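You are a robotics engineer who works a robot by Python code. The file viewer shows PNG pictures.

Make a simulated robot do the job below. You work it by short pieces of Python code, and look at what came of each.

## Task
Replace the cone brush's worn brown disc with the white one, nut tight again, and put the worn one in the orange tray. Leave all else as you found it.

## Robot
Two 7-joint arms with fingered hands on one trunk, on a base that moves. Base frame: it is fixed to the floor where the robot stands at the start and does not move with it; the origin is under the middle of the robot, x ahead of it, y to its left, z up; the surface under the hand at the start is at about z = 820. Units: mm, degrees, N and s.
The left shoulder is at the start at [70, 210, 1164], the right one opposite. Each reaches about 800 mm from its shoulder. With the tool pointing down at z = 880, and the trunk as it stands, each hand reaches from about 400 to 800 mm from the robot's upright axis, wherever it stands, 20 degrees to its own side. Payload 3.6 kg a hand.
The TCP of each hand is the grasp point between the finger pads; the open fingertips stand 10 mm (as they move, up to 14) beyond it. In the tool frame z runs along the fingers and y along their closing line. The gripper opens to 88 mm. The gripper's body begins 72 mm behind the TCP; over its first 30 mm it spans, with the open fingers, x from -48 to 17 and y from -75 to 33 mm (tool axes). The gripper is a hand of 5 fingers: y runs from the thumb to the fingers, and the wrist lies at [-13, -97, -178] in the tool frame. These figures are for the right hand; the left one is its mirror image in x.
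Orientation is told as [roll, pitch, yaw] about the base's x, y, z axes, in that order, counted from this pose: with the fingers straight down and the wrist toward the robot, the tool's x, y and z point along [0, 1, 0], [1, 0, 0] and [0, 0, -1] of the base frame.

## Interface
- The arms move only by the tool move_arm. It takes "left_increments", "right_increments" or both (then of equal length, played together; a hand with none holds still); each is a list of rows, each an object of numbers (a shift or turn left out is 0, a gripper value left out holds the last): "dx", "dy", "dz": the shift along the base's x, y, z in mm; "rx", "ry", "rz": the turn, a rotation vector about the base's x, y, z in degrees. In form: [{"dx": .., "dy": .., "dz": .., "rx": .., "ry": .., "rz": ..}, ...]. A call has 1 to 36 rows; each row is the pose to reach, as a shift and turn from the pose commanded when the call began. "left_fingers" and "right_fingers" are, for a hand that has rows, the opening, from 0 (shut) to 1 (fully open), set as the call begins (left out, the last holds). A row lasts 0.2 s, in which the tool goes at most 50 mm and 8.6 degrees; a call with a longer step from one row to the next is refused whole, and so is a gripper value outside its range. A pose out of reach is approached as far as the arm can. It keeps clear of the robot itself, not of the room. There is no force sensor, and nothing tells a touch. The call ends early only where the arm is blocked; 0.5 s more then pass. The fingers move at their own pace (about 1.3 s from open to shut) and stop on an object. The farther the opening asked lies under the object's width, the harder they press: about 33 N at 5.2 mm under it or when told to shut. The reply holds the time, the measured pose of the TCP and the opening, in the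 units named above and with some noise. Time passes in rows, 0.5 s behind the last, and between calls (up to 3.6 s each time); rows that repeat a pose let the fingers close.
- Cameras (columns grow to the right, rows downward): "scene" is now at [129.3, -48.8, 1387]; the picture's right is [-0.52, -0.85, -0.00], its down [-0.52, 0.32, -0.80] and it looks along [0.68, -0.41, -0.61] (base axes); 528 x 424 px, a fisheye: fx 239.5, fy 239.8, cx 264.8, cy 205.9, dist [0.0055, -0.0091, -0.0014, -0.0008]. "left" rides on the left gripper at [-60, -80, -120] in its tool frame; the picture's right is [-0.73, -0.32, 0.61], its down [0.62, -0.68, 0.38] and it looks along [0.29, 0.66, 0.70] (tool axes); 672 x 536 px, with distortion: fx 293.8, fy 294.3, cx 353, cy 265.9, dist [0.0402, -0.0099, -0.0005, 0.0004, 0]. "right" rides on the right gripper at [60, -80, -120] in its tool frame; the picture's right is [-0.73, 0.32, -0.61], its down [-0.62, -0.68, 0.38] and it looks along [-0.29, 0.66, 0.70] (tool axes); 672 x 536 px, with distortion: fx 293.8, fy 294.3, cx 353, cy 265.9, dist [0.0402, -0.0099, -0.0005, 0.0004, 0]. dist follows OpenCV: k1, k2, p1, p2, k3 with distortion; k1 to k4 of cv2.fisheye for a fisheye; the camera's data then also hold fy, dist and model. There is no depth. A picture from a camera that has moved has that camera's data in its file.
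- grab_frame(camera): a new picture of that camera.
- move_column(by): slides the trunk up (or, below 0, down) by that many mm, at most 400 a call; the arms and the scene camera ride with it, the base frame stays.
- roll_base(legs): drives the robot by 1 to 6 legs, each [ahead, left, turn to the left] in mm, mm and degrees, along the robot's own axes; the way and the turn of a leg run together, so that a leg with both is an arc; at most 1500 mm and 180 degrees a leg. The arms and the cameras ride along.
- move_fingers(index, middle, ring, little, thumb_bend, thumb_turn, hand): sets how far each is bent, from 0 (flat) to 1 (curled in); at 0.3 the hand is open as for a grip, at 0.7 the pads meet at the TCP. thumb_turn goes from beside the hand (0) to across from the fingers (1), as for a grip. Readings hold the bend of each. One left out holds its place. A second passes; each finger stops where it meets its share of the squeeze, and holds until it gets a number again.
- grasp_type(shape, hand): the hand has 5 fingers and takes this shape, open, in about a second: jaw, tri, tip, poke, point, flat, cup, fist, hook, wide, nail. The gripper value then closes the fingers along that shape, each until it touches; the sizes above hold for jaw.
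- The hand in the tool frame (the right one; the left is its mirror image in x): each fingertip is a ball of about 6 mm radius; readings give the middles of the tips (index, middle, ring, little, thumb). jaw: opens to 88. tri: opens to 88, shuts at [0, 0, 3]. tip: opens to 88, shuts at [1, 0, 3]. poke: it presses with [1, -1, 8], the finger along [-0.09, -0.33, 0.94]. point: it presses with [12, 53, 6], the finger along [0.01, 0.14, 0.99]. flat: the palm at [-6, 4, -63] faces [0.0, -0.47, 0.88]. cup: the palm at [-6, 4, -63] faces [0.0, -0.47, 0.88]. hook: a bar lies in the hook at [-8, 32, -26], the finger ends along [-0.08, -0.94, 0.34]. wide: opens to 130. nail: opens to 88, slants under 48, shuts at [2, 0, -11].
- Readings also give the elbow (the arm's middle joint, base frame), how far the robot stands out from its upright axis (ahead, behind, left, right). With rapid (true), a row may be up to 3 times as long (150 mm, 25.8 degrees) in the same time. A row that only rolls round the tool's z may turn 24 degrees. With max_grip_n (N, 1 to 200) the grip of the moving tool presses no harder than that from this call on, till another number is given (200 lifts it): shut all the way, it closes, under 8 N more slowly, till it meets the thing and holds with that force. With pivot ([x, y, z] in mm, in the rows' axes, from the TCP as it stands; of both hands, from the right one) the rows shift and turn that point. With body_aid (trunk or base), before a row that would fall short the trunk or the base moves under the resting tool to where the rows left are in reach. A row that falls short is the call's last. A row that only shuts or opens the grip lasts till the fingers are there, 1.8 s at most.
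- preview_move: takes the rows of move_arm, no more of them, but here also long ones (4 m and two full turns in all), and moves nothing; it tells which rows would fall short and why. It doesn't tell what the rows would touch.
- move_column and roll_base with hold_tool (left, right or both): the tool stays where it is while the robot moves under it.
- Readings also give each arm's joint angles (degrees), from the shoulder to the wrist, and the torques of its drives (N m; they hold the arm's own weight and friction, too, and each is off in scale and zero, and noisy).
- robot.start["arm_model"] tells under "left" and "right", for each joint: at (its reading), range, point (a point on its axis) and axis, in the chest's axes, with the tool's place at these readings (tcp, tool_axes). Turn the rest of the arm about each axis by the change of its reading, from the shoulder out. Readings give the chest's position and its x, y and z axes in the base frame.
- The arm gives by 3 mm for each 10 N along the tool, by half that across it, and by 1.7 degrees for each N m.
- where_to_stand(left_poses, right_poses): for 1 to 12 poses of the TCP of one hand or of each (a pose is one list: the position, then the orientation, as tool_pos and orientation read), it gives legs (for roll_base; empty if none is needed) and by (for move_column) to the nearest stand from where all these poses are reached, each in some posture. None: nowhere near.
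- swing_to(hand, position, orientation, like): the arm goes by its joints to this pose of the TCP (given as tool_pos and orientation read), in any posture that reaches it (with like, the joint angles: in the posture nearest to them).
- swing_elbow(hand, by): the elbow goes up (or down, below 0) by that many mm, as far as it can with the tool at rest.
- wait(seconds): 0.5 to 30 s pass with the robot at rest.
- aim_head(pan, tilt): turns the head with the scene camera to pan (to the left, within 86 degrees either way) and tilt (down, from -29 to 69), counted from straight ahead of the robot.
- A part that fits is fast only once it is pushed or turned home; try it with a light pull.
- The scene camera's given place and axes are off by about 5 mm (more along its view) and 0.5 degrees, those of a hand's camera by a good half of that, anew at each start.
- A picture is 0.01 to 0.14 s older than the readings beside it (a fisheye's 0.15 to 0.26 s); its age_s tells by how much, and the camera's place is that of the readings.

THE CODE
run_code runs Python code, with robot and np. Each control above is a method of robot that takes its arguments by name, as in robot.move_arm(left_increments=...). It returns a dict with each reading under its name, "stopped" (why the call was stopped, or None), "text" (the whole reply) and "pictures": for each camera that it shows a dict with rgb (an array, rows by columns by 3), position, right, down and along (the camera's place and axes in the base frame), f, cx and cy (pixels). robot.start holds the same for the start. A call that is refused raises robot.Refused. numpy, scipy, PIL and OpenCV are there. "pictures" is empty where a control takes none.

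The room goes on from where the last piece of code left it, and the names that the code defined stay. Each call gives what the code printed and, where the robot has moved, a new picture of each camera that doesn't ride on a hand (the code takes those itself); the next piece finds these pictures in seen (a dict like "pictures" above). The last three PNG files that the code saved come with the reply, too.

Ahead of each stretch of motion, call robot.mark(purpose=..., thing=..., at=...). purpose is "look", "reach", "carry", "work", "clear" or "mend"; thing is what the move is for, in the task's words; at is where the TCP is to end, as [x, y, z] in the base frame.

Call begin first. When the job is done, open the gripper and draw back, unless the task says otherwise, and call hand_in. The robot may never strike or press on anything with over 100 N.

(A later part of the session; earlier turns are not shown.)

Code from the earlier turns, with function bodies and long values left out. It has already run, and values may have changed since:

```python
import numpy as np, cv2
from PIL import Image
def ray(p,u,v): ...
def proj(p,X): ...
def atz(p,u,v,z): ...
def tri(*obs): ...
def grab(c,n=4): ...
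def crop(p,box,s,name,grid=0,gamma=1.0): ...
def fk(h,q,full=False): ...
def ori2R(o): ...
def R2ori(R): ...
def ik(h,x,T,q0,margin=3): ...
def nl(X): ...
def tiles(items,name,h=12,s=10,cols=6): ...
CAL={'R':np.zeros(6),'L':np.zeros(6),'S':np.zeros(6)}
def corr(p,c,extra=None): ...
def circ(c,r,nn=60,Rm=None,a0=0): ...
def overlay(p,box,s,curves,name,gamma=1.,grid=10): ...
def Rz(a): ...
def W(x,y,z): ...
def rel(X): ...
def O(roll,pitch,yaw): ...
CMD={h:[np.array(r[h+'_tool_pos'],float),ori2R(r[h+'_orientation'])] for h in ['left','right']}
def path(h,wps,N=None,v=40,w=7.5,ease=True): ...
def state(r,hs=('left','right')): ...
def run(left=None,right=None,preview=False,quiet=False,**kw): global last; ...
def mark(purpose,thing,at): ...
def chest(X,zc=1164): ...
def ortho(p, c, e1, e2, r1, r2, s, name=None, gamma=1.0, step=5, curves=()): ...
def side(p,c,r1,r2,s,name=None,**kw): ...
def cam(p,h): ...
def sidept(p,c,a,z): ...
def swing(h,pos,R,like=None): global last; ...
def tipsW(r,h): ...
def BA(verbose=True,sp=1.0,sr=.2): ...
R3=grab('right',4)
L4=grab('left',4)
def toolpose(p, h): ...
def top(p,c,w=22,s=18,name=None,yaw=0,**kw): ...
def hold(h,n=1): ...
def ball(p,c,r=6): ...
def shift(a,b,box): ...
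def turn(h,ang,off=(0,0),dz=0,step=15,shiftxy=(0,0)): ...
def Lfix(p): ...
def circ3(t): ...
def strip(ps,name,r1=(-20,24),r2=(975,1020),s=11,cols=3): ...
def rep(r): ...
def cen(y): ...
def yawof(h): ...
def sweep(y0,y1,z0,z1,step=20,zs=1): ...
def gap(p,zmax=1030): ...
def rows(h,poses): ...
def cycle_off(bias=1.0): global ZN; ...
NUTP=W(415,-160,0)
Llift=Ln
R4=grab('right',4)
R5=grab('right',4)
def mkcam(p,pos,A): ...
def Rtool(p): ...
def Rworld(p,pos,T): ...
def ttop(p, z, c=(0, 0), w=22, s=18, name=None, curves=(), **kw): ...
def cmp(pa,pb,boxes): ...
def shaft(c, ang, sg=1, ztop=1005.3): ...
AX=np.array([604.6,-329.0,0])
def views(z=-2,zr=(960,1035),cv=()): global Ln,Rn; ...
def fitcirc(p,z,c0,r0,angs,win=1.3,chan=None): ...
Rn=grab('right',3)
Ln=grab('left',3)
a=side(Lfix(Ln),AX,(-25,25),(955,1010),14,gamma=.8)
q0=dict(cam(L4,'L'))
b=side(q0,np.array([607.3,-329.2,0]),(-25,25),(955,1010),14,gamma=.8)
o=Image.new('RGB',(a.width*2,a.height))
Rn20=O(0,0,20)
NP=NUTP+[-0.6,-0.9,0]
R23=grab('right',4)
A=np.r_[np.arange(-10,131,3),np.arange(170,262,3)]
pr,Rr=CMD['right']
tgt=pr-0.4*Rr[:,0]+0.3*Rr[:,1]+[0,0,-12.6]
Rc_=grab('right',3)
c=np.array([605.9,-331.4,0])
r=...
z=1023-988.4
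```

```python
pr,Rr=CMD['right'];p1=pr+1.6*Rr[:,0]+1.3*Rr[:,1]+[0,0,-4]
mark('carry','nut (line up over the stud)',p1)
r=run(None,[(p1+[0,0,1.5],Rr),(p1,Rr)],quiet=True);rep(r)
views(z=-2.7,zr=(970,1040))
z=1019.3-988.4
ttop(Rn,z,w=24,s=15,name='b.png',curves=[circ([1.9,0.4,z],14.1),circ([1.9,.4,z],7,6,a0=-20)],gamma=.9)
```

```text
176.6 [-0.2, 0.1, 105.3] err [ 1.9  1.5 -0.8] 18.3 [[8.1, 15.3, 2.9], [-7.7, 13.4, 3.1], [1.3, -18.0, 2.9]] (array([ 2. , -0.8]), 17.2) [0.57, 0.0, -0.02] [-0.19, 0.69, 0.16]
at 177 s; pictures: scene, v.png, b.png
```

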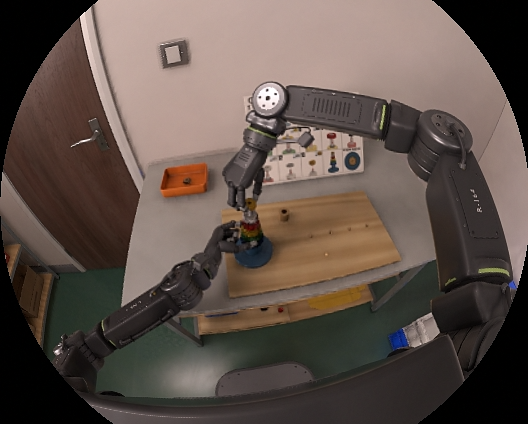

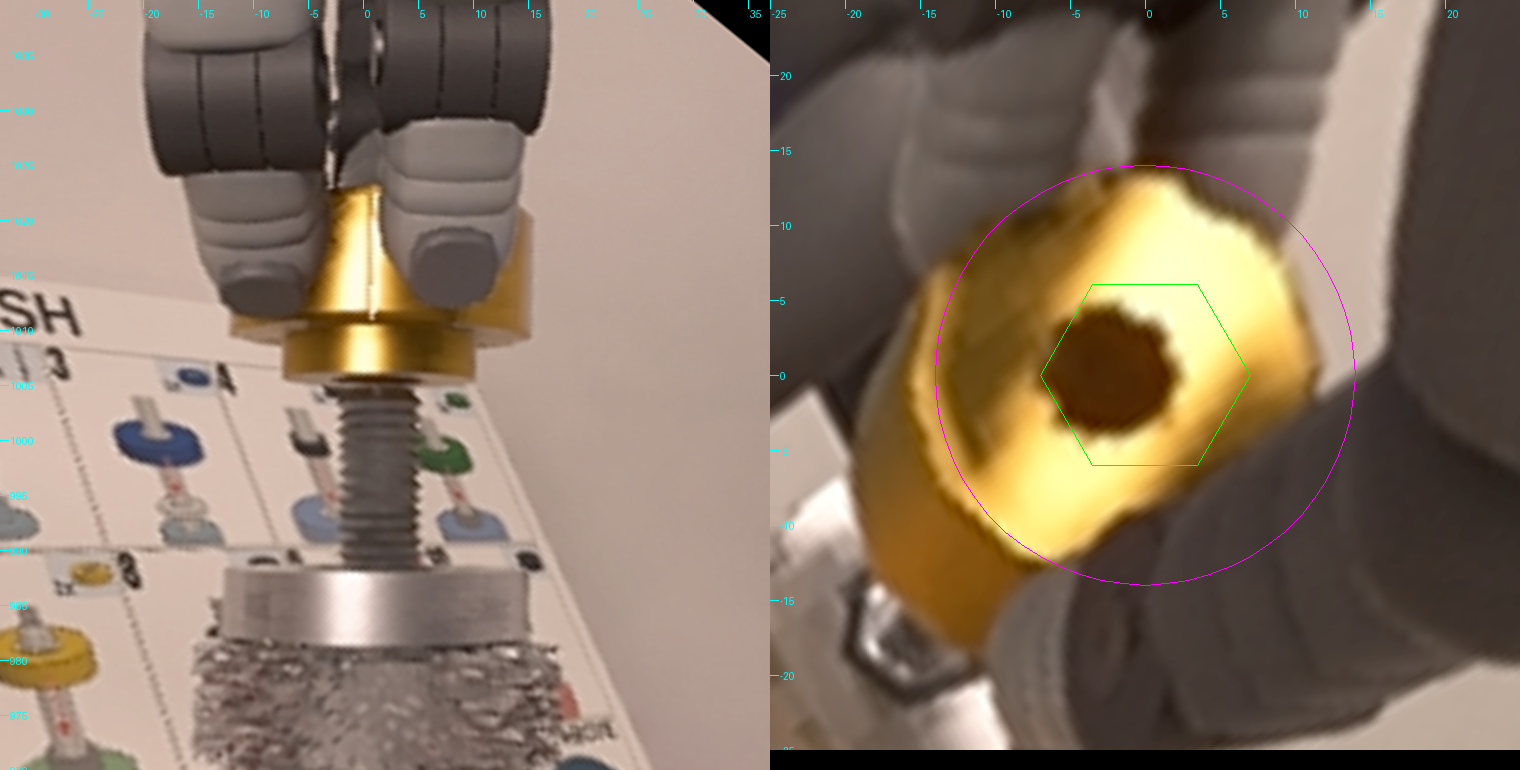

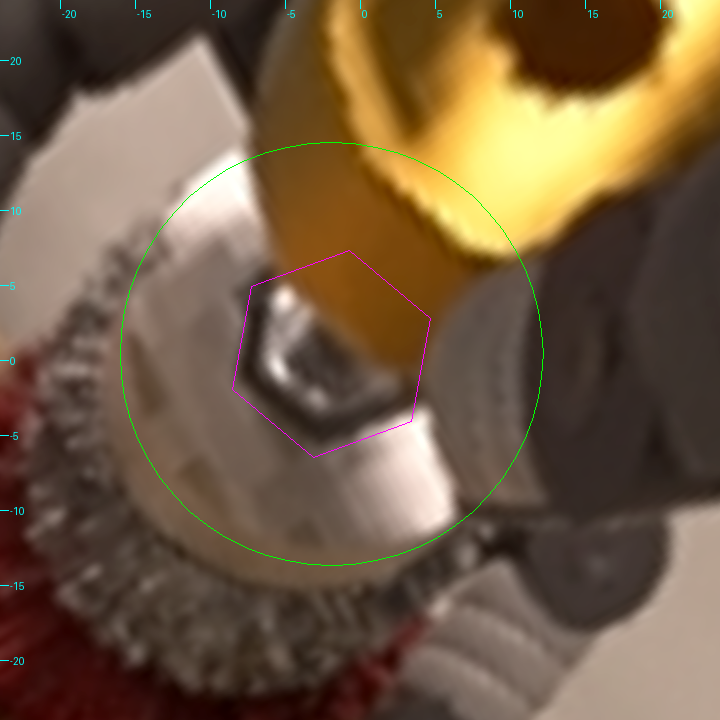

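```python
pr,Rr=CMD['right']
mark('carry','nut (onto the stud)',pr+[0,0,-12.3])
r=run(None,[(pr+[0,0,-d],Rr) for d in (1.5,3.5,6.5,10,12.3)],quiet=True);rep(r);print(CMD['right'][0],r['right_joint torques'])
views(z=-2.7,zr=(965,1035))
```

```text
177.9 [-0.2, 0.1, 105.3] err [ 2.1  2.3 -0.4] 18.4 [[8.1, 15.3, 2.9], [-7.7, 13.4, 3.1], [1.5, -17.8, 1.9]] (array([ 2. , -0.7]), 17.1) [0.29, 0.01, -0.01] [-0.2, 0.92, 0.13]
[ 604.01078139 -330.57486181 1007.7       ] [13.98, -0.82, 5.2, -0.84, 0.29, 0.01, -0.01]
at 178 s; pictures: scene, v.png
```

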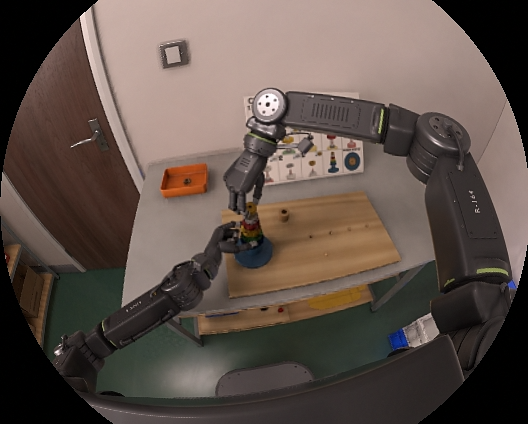

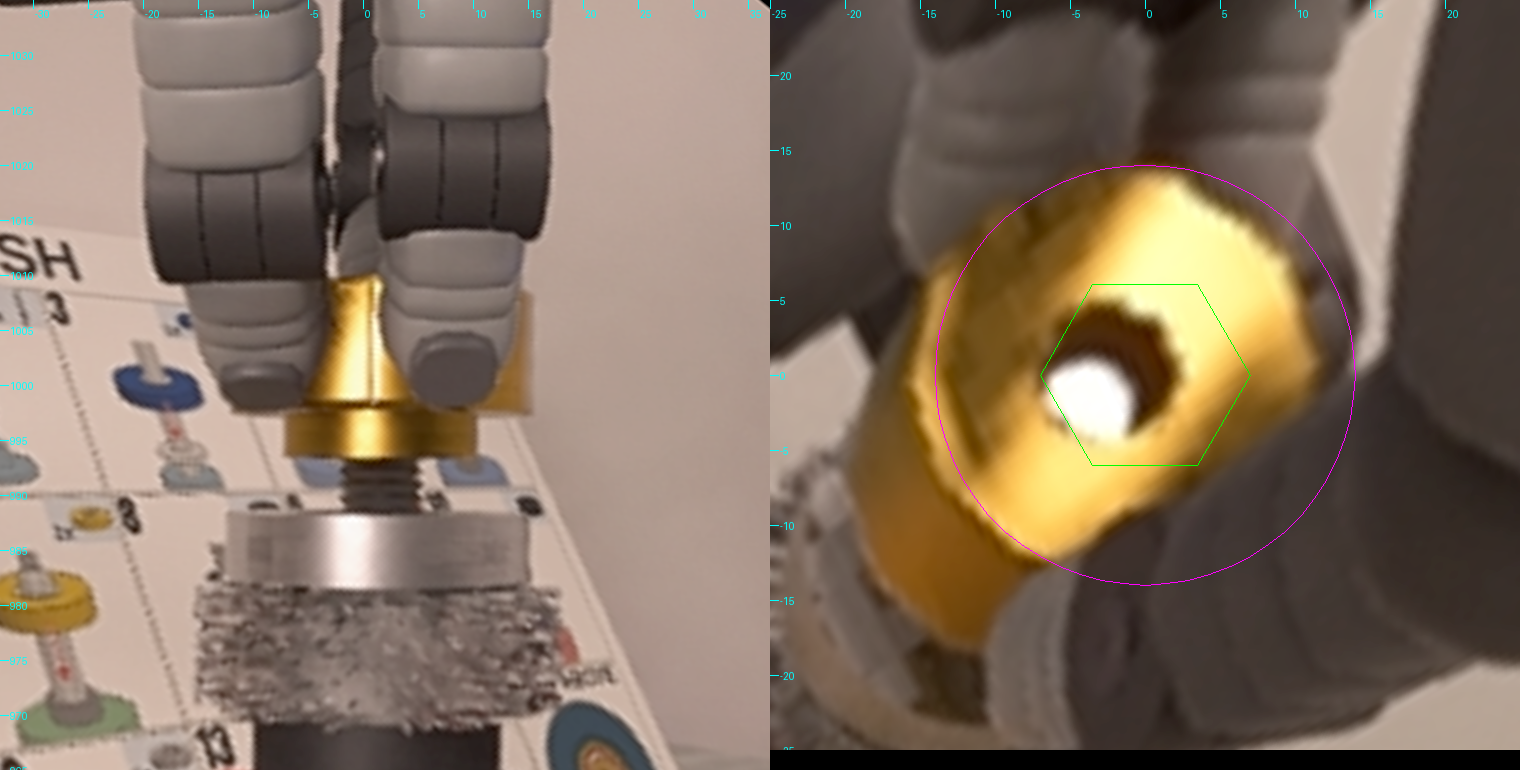

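```python
CT={-70:[604.0,-329.0],40:[604.2,-330.0],135:[602.0,-330.9]}
def cen(y):
    ks=sorted(CT);return np.array([np.interp(y,ks,[CT[k][0] for k in ks]),np.interp(y,ks,[CT[k][1] for k in ks]),0])
def sweep2(y0,y1,z0,z1,off,step=20):
    return [(p-R@np.array([off[0],off[1],0]),R) for p,R in sweep(y0,y1,z0,z1,step)]
z0=CMD['right'][0][2]
ps=sweep2(130,-70,z0-0.3,z0-1.3,(2.1,0.3),step=15)
mark('work','nut (screw on)',ps[-1][0])
r=run(None,ps,quiet=True);rep(r)
Ln1=grab('left',2);Rn1=grab('right',2)
def gap2(p):
    s=10;im=np.array(side(Lfix(p),AX,(-20,24),(975,1012),s,step=0)).astype(np.float32)
    return im
def strip(ps,name,r1=(-20,24),r2=(975,1015),s=14,cols=2):
    ims=[side(Lfix(p),AX,r1,r2,s,gamma=.9) for p in ps]
    w,h=ims[0].size;o=Image.new('RGB',(w*cols,h*((len(ims)-1)//cols+1)))
    for i,im in enumerate(ims): o.paste(im,((i%cols)*w,(i//cols)*h))
    o.save(name)
strip([Ln,Ln1],'a.png',s=16)
ttop(Rn1,-2.7,w=24,s=12,name='b.png',curves=[circ([0,0,-2.7],13.7),circ([0,0,-2.7],4.3)],gamma=.8)
```

```text
181.4 [0.3, -0.1, -94.4] err [ 1.2  1.6 -0.6] 13.8 [[7.0, 13.4, 2.9], [-8.4, 11.7, 3.6], [-1.9, -13.5, 2.6]] (array([0.6, 0.6]), 14.3) [0.08, -0.22, -0.01] [0.04, 0.51, 0.12]
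at 181 s; pictures: scene, a.png, b.png
```

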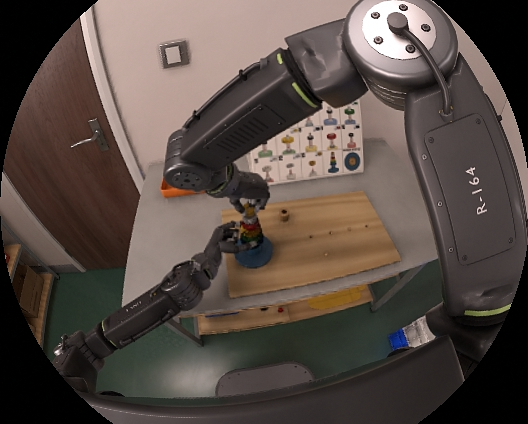

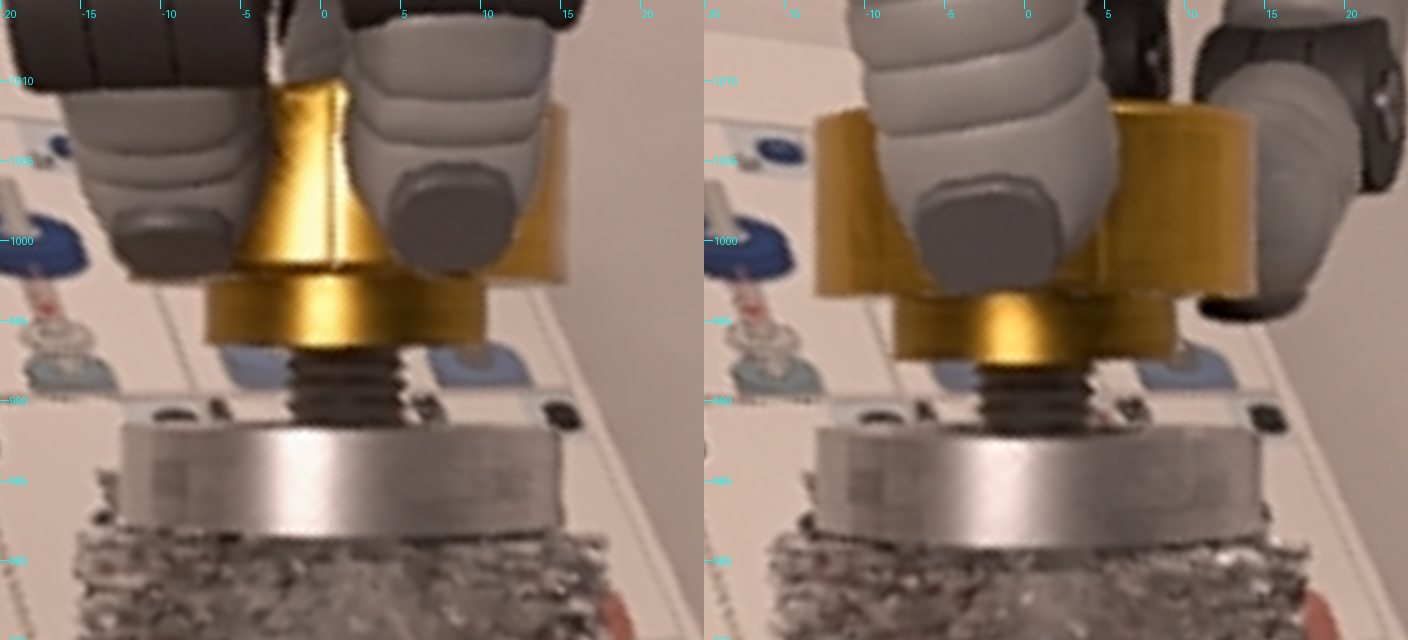

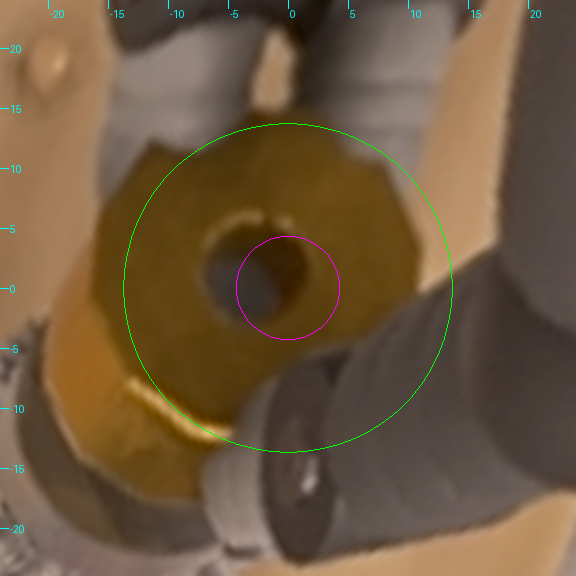

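```python
CT={-70:[603.8,-328.6],40:[604.2,-329.9],135:[602.3,-330.8]}
ZN=1006.7
def cycle_on(y1=-70,y0=135,f=12,bias=0.3,step=21):
    global ZN
    mark('reach','nut (grip anew for the next stroke)',cen(y0)+[0,0,ZN])
    p0,R0_=CMD['right'];ps=sweep(yawof('right'),y0,p0[2],ZN,step=23)
    r=run(None,hold('right')+ps,right_fingers=0.46,quiet=True)
    assert not r['stopped']
    p1=grab('left',2);q1=grab('right',2)
    d=1.25*(y0-y1)/360
    mark('work','nut (screw on)',cen(y1)+[0,0,ZN-d])
    r=run(None,hold('right')+sweep(y0,y1,ZN,ZN-d-bias,step=step),right_fingers=0,max_grip_n=f,quiet=True);rep(r)
    assert not r['stopped']
    ZN-=d
    return p1,grab('left',2),q1,grab('right',2)
seq=[];rs=[]
for i in range(2):
    p1,p2,q1,q2=cycle_on();seq+=[p1,p2];rs+=[q1,q2];print(gap(p1)['collar'],gap(p2)['collar'])
strip(seq,'a.png')
ims=[ttop(p,-2.7,w=20,s=9,curves=[circ([0,0,-2.7],13.7),circ([0,0,-2.7],4.3)],gamma=.8) for p in rs]
o=Image.new('RGB',(1440,360));[o.paste(im,(360*i,0)) for i,im in enumerate(ims)];o.save('b.png')
```

```text
189.4 [0.3, -0.3, -94.4] err [ 2.5  2.1 -1.7] 16.9 [[8.3, 11.9, 3.2], [-6.5, 14.4, 3.6], [0.8, -18.8, 2.0]] (array([-1.6, -1.9]), 17.0) [0.38, -0.07, 0.01] [-0.19, 0.89, 0.24]
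993.25 992.45
197.2 [0.2, -0.3, -94.6] err [ 1.6  1.7 -2.4] 19.1 [[7.5, 13.2, 2.8], [-8.1, 15.6, 3.0], [1.1, -17.5, 2.5]] (array([-2.6, -0.7]), 17.2) [0.26, -0.44, -0.07] [-0.06, 0.66, 0.18]
992.45 991.75
at 197 s; pictures: scene, a.png, b.png
```

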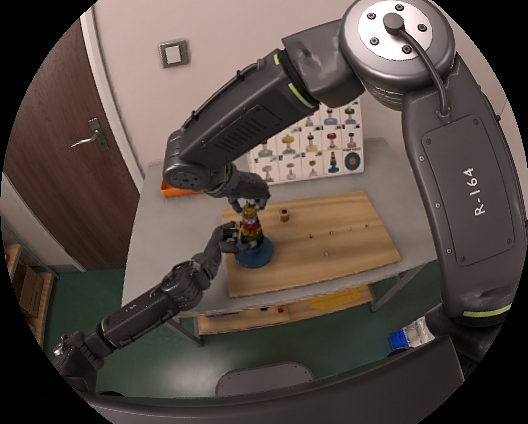

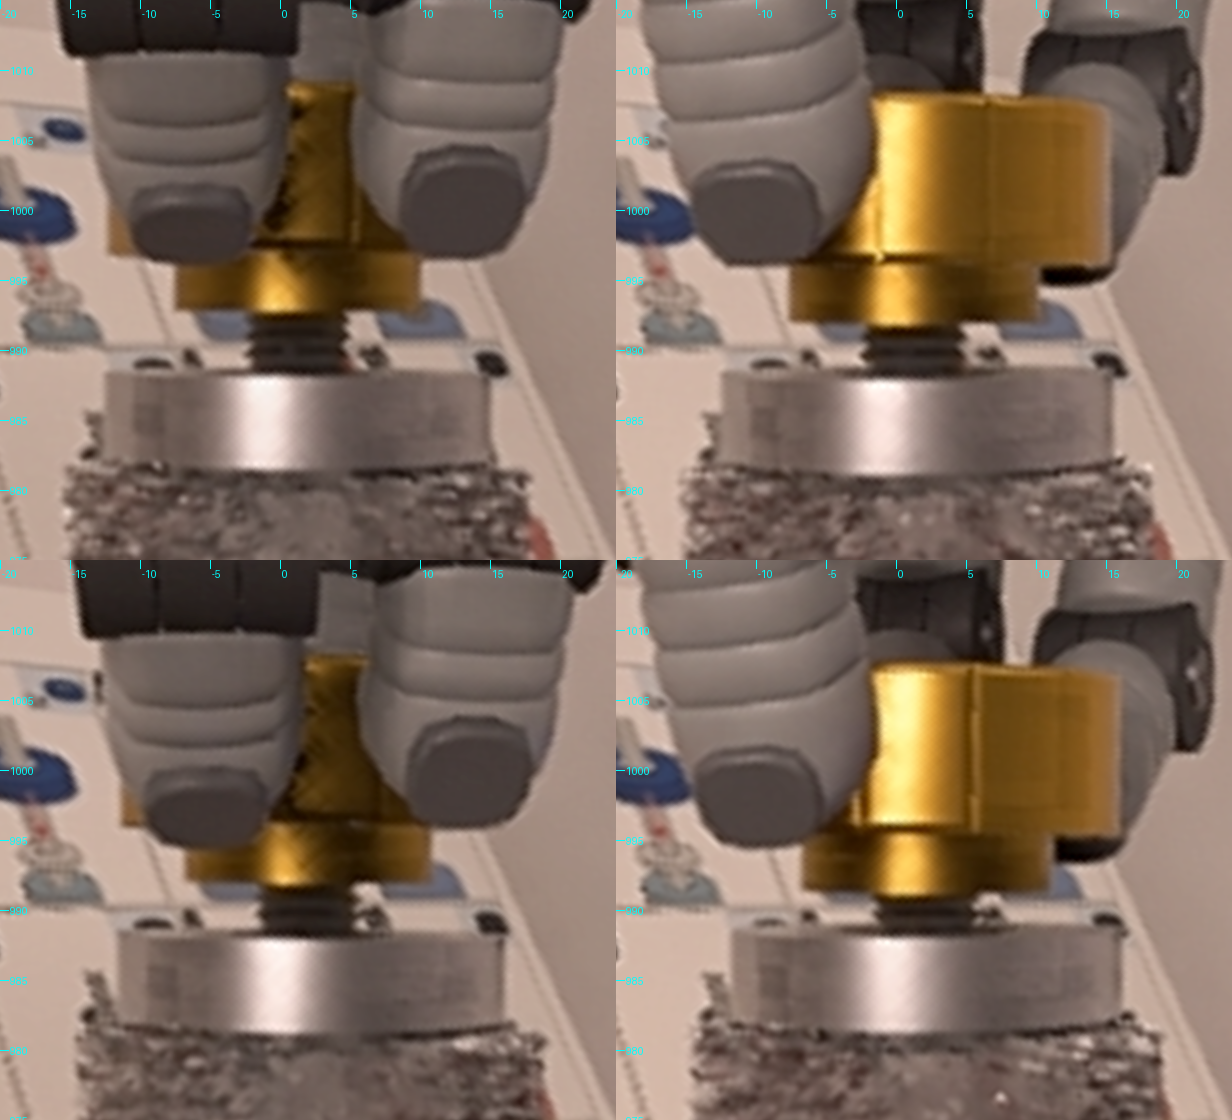

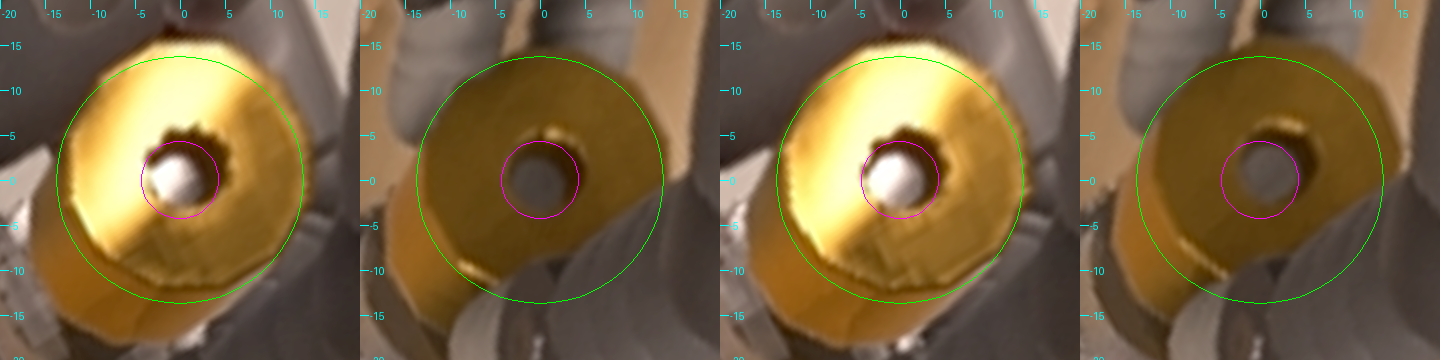

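```python
ZN+=0.4
seq=[];rs=[]
for i in range(3):
    p1,p2,q1,q2=cycle_on();seq+=[p1,p2];rs+=[q1,q2];g1,g2=gap(p1)['collar'],gap(p2)['collar'];print(g1,g2)
    if g1-g2<0.3: break
strip(seq,'a.png',s=12)
ims=[ttop(p,-3.5,w=20,s=6,curves=[circ([0,0,-3.5],13.7),circ([0,0,-3.5],4.3)],gamma=.8) for p in rs]
o=Image.new('RGB',(1440,240));[o.paste(im,(240*i,0)) for i,im in enumerate(ims)];o.save('b.png')
```

```text
205.6 [0.3, -0.1, -94.7] err [ 1.3  1.6 -1.4] 20.2 [[8.1, 16.0, 2.3], [-6.9, 13.4, 3.0], [-0.7, -16.9, 2.2]] (array([ 3.2, -0.3]), 17.0) [-0.19, 0.0, 0.09] [-0.02, 1.28, 0.14]
991.95 991.15
213.1 [0.5, -0.4, -94.3] err [ 1.8  0.2 -1.9] 17.7 [[8.0, 12.7, 3.1], [-7.7, 15.3, 2.8], [-0.5, -16.9, 2.1]] (array([-2.2, -0.4]), 16.6) [-0.17, -0.17, 0.03] [-0.02, 1.12, 0.21]
991.35 990.55
220.9 [0.0, 0.0, -94.4] err [ 0.6 -0.3 -2. ] 16.4 [[6.8, 11.9, 3.9], [-6.9, 11.9, 2.7], [0.3, -20.2, 2.5]] (array([-0.1, -3.4]), 16.8) [-0.05, 0.09, 0.06] [0.0, 1.12, 0.1]
990.65 989.45
at 221 s; pictures: scene, a.png, b.png
```

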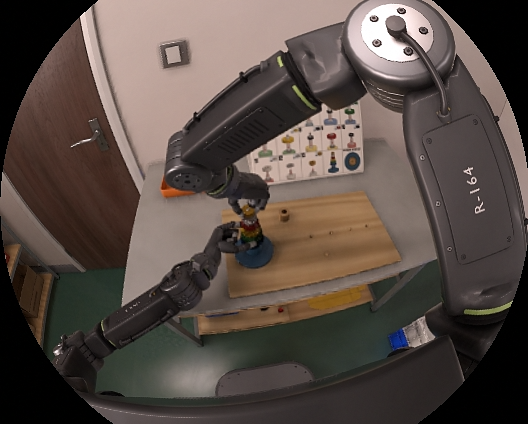

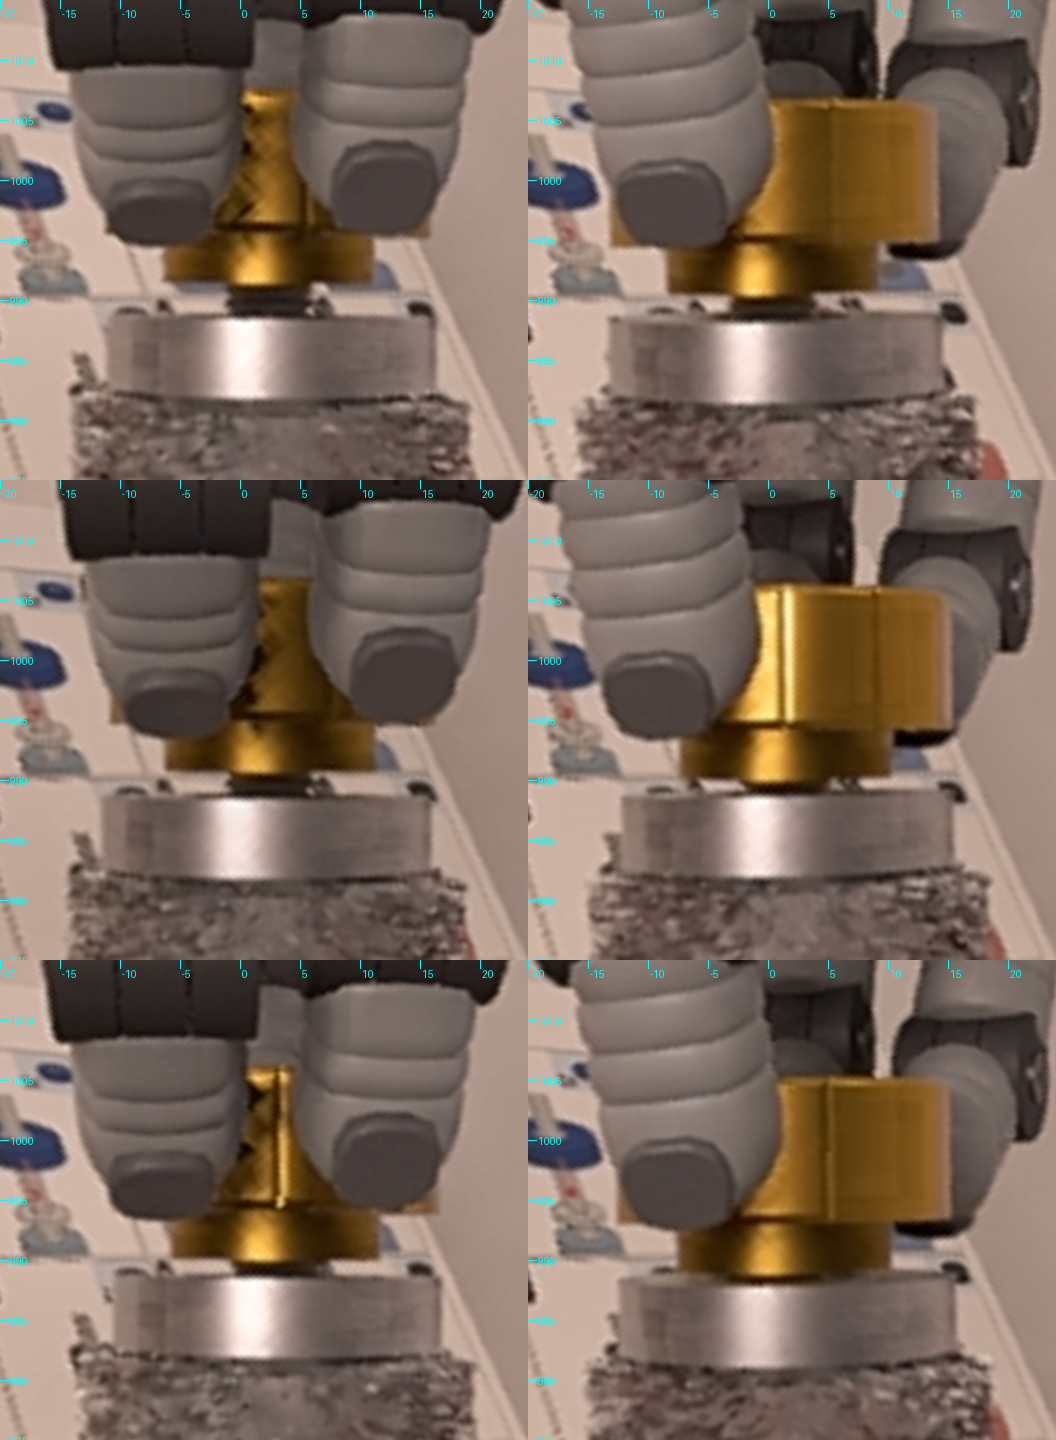

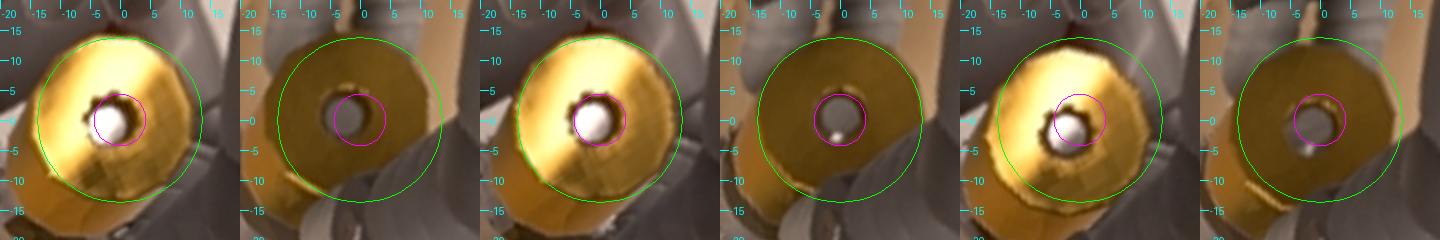

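```python
p1,p2,q1,q2=cycle_on(y1=15,y0=135,f=12,bias=0.1)
seq=[p1,p2];rs=[q1,q2]
for y in (-5,-25):
    z=CMD['right'][0][2]
    mark('work','nut (screw home)',cen(y)+[0,0,z])
    r=run(None,sweep(yawof('right'),y,z,z-0.07,step=10),quiet=True);rep(r)
    seq.append(grab('left',2));rs.append(grab('right',2))
strip(seq,'a.png',s=15)
ims=[ttop(p,-3.5,w=20,s=9,curves=[circ([0,0,-3.5],13.7),circ([0,0,-3.5],4.3)],gamma=.7) for p in rs]
o=Image.new('RGB',(1440,360));[o.paste(im,(360*i,0)) for i,im in enumerate(ims)];o.save('b.png')
```

```text
227.9 [0.0, -0.1, -9.4] err [ 0.2  1.2 -0.5] 19.3 [[7.9, 14.2, 2.7], [-7.6, 14.5, 3.0], [0.3, -18.0, 2.0]] (array([-0.1, -0.9]), 17.1) [-0.04, 0.16, 0.07] [-0.13, 1.05, 0.26]
228.9 [0.3, 0.0, -29.3] err [ 0.4  0.7 -0.3] 18.9 [[6.9, 13.9, 2.9], [-7.6, 14.5, 3.0], [0.8, -18.5, 2.9]] (array([-1. , -1.4]), 17.2) [-0.03, 0.12, 0.05] [-0.09, 0.81, 0.23]
230.0 [0.1, 0.0, -49.7] err [0.8 1.2 0.2] 18.7 [[7.5, 14.7, 3.3], [-8.7, 14.5, 2.6], [-0.4, -16.7, 1.7]] (array([-0.4, -0. ]), 16.7) [0.07, 0.27, 0.08] [-0.09, 1.09, 0.19]
at 230 s; pictures: scene, a.png, b.png
```

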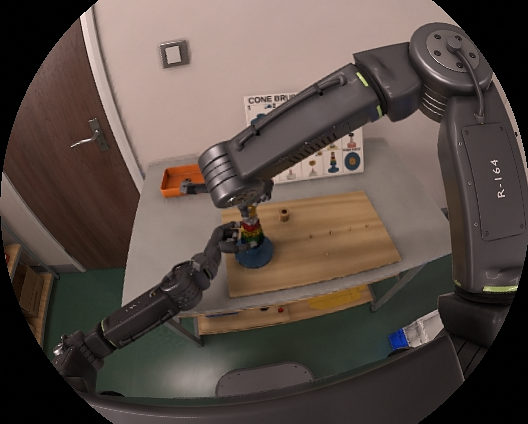

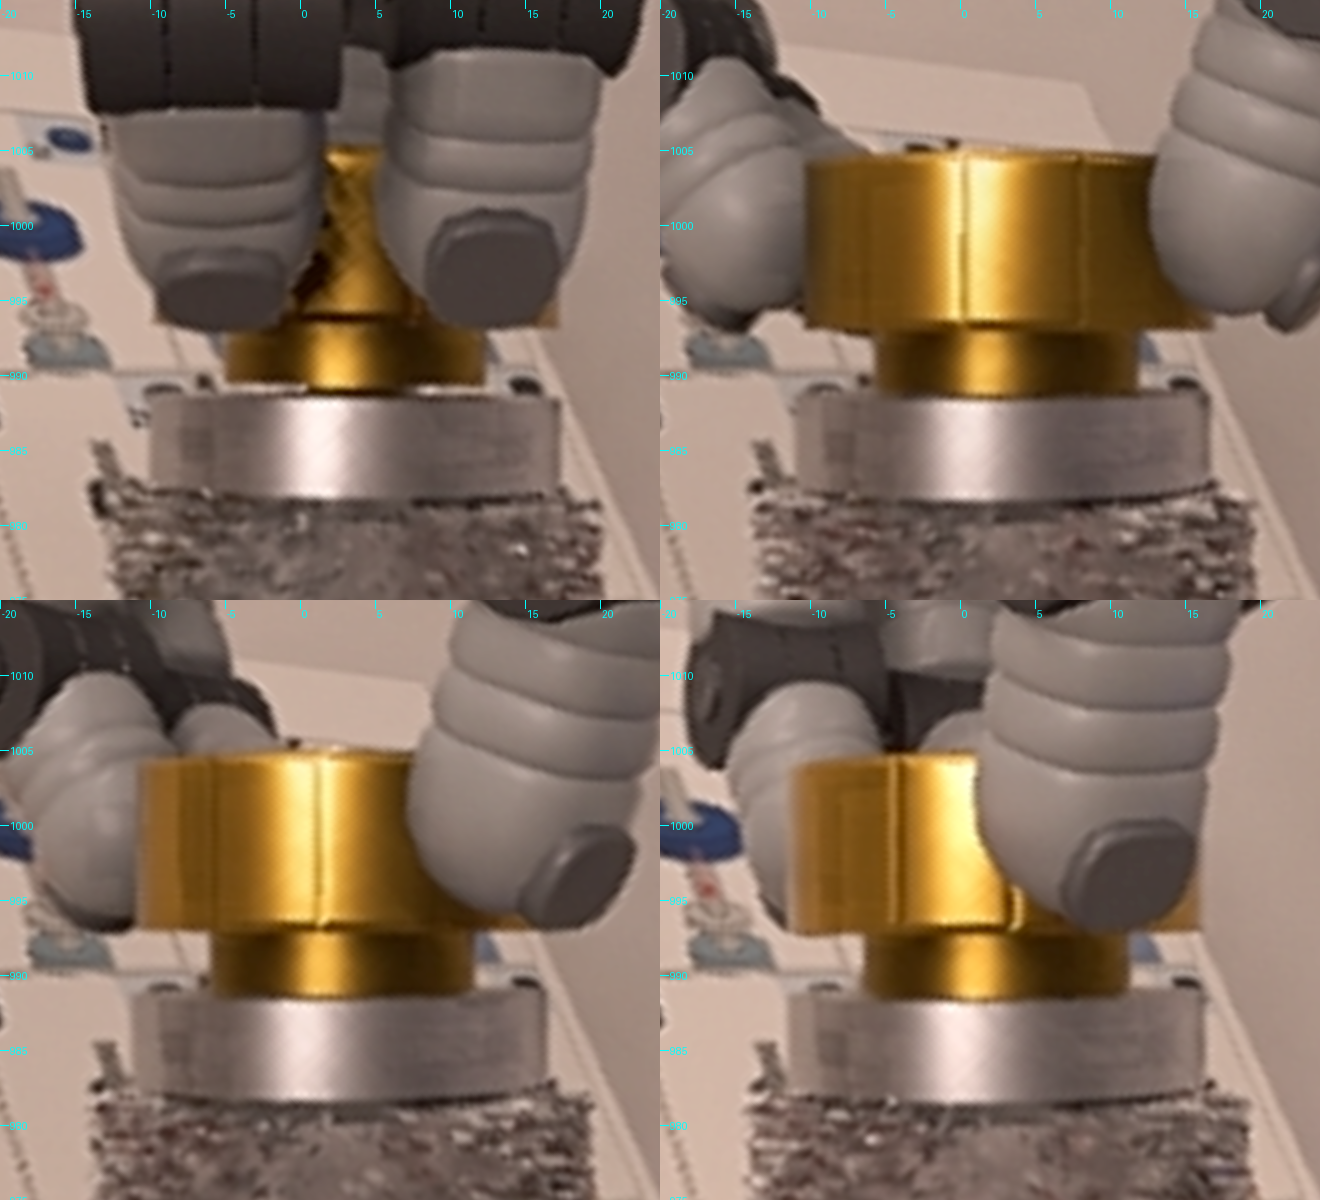

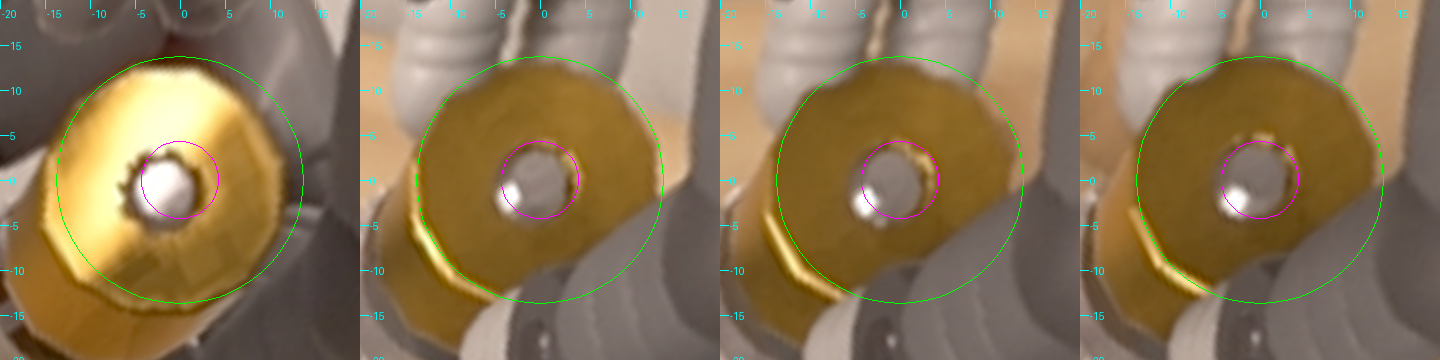

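```python
seq=[seq[-1]];rs=[rs[-1]]
for y in (-45,-65):
    z=CMD['right'][0][2]
    mark('work','nut (screw home)',cen(y)+[0,0,z])
    r=run(None,sweep(yawof('right'),y,z,z-0.07,step=10),quiet=True);rep(r)
    seq.append(grab('left',2));rs.append(grab('right',2))
strip(seq,'a.png',s=11,cols=3)
ims=[ttop(p,-3.5,w=20,s=12,curves=[circ([0,0,-3.5],13.7),circ([0,0,-3.5],4.3)],gamma=.7) for p in rs]
o=Image.new('RGB',(1440,480));[o.paste(im,(480*i,0)) for i,im in enumerate(ims)];o.save('b.png')
```

```text
231.0 [-0.1, -0.1, -69.4] err [1.2 1.4 0.2] 18.8 [[7.5, 14.7, 3.3], [-6.5, 14.7, 2.8], [-0.4, -16.7, 1.7]] (array([ 0.5, -0.2]), 16.5) [0.07, 0.3, 0.07] [-0.06, 1.05, 0.16]
232.1 [0.1, -0.1, -89.3] err [1.  0.6 0.5] 18.8 [[7.5, 14.7, 3.3], [-6.5, 14.7, 2.8], [-0.4, -16.7, 1.7]] (array([ 0.5, -0.2]), 16.5) [0.01, -0.05, 0.03] [-0.13, 1.01, 0.2]
at 232 s; pictures: scene, a.png, b.png
```

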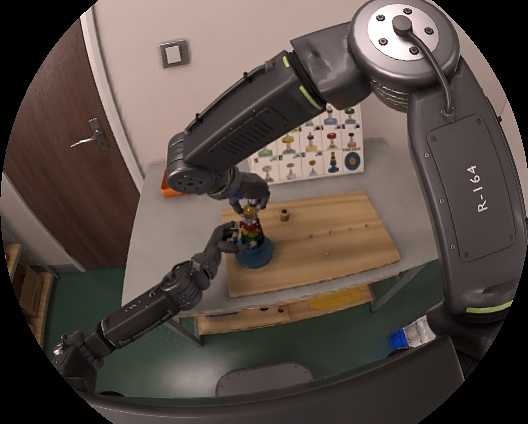

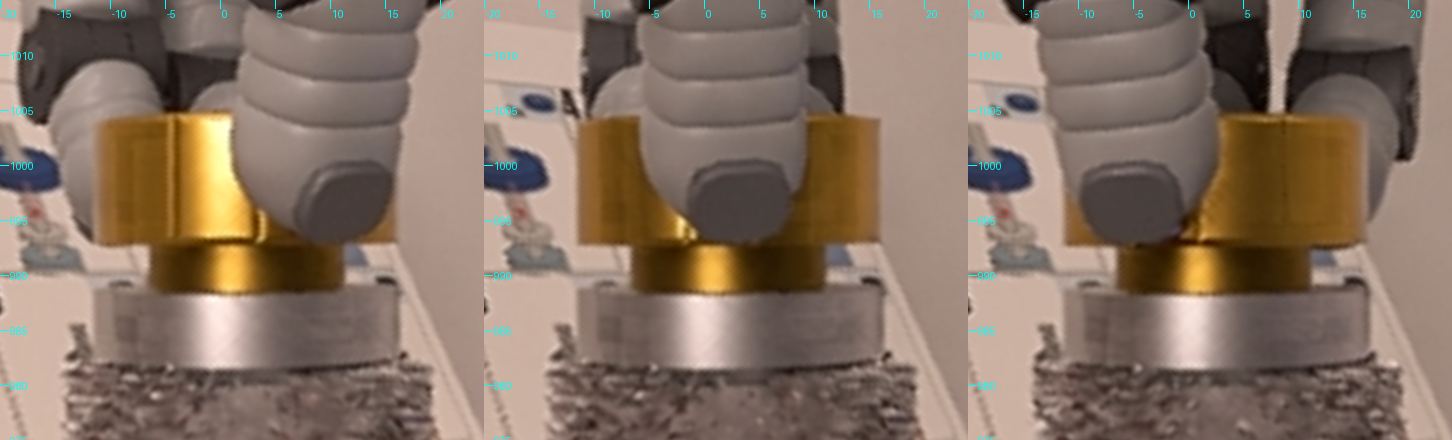

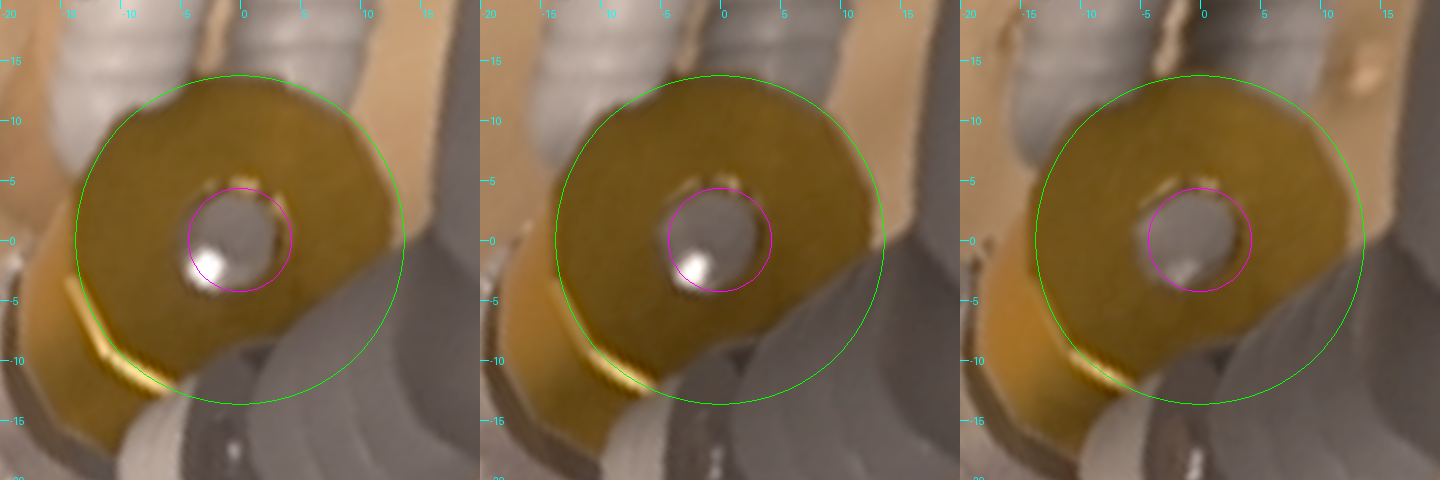

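```python
ZN=CMD['right'][0][2]
mark('reach','nut (grip anew to tighten)',cen(90)+[0,0,ZN])
r=run(None,hold('right')+sweep(yawof('right'),90,ZN,ZN,step=23),right_fingers=0.46,quiet=True);rep(r)
seq=[];rs=[]
mark('work','nut (tighten)',cen(30)+[0,0,ZN])
r=run(None,hold('right'),right_fingers=0,max_grip_n=15,quiet=True);rep(r)
seq.append(grab('left',2));rs.append(grab('right',2))
for y in (70,50,30):
    z=CMD['right'][0][2]
    r=run(None,sweep(yawof('right'),y,z,z-0.05,step=10),quiet=True);rep(r)
    seq.append(grab('left',2));rs.append(grab('right',2))
    if abs(r['right_joint torques'][6])>0.16: break
strip(seq,'a.png',s=15,cols=2)
ims=[ttop(p,-3.5,w=20,s=9,curves=[circ([0,0,-3.5],13.7),circ([0,0,-3.5],4.3)],gamma=.7) for p in rs]
o=Image.new('RGB',(1440,360));[o.paste(im,(360*i,0)) for i,im in enumerate(ims)];o.save('b.png')
```

```text
235.5 [0.1, 0.0, 65.5] err [ 0.5  1.9 -0.2] 40.8 [[6.9, 26.4, 3.2], [-6.9, 26.2, 3.2], [-0.1, -27.0, 1.4]] (array([0.4, 0.1]), 27.1) [0.39, 0.19, 0.0] [-0.09, 0.87, 0.21]
237.1 [0.2, 0.0, 65.4] err [0.6 2.  0.1] 19.5 [[6.5, 11.4, 3.0], [-7.3, 12.5, 3.9], [-0.4, -23.6, 2.7]] (array([-1.8, -5.2]), 18.5) [0.23, -0.12, 0.0] [-0.19, 0.6, 0.17]
238.5 [0.2, 0.0, 45.7] err [ 1.2  3.8 -0.9] 17.3 [[6.0, 10.3, 2.9], [-8.1, 12.4, 2.5], [-1.2, -22.4, 1.4]] (array([-3.4, -4.8]), 17.8) [0.02, 0.03, 0.02] [-0.09, 0.58, 0.22]
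239.7 [-0.1, -0.3, 25.5] err [ 0.9  2.3 -0.4] 16.4 [[6.0, 10.3, 2.9], [-8.1, 12.4, 2.5], [-0.4, -20.9, 2.1]] (array([-3.3, -4. ]), 17.1) [0.05, -0.24, -0.07] [-0.15, 0.57, 0.2]
240.8 [0.1, -0.1, 5.5] err [ 1.   2.  -0.4] 14.8 [[6.0, 10.3, 2.9], [-8.1, 11.7, 3.9], [-0.4, -20.9, 2.1]] (array([-2.6, -4.2]), 16.8) [0.15, -0.22, 0.02] [-0.15, 0.5, 0.25]
at 241 s; pictures: scene, a.png, b.png
```

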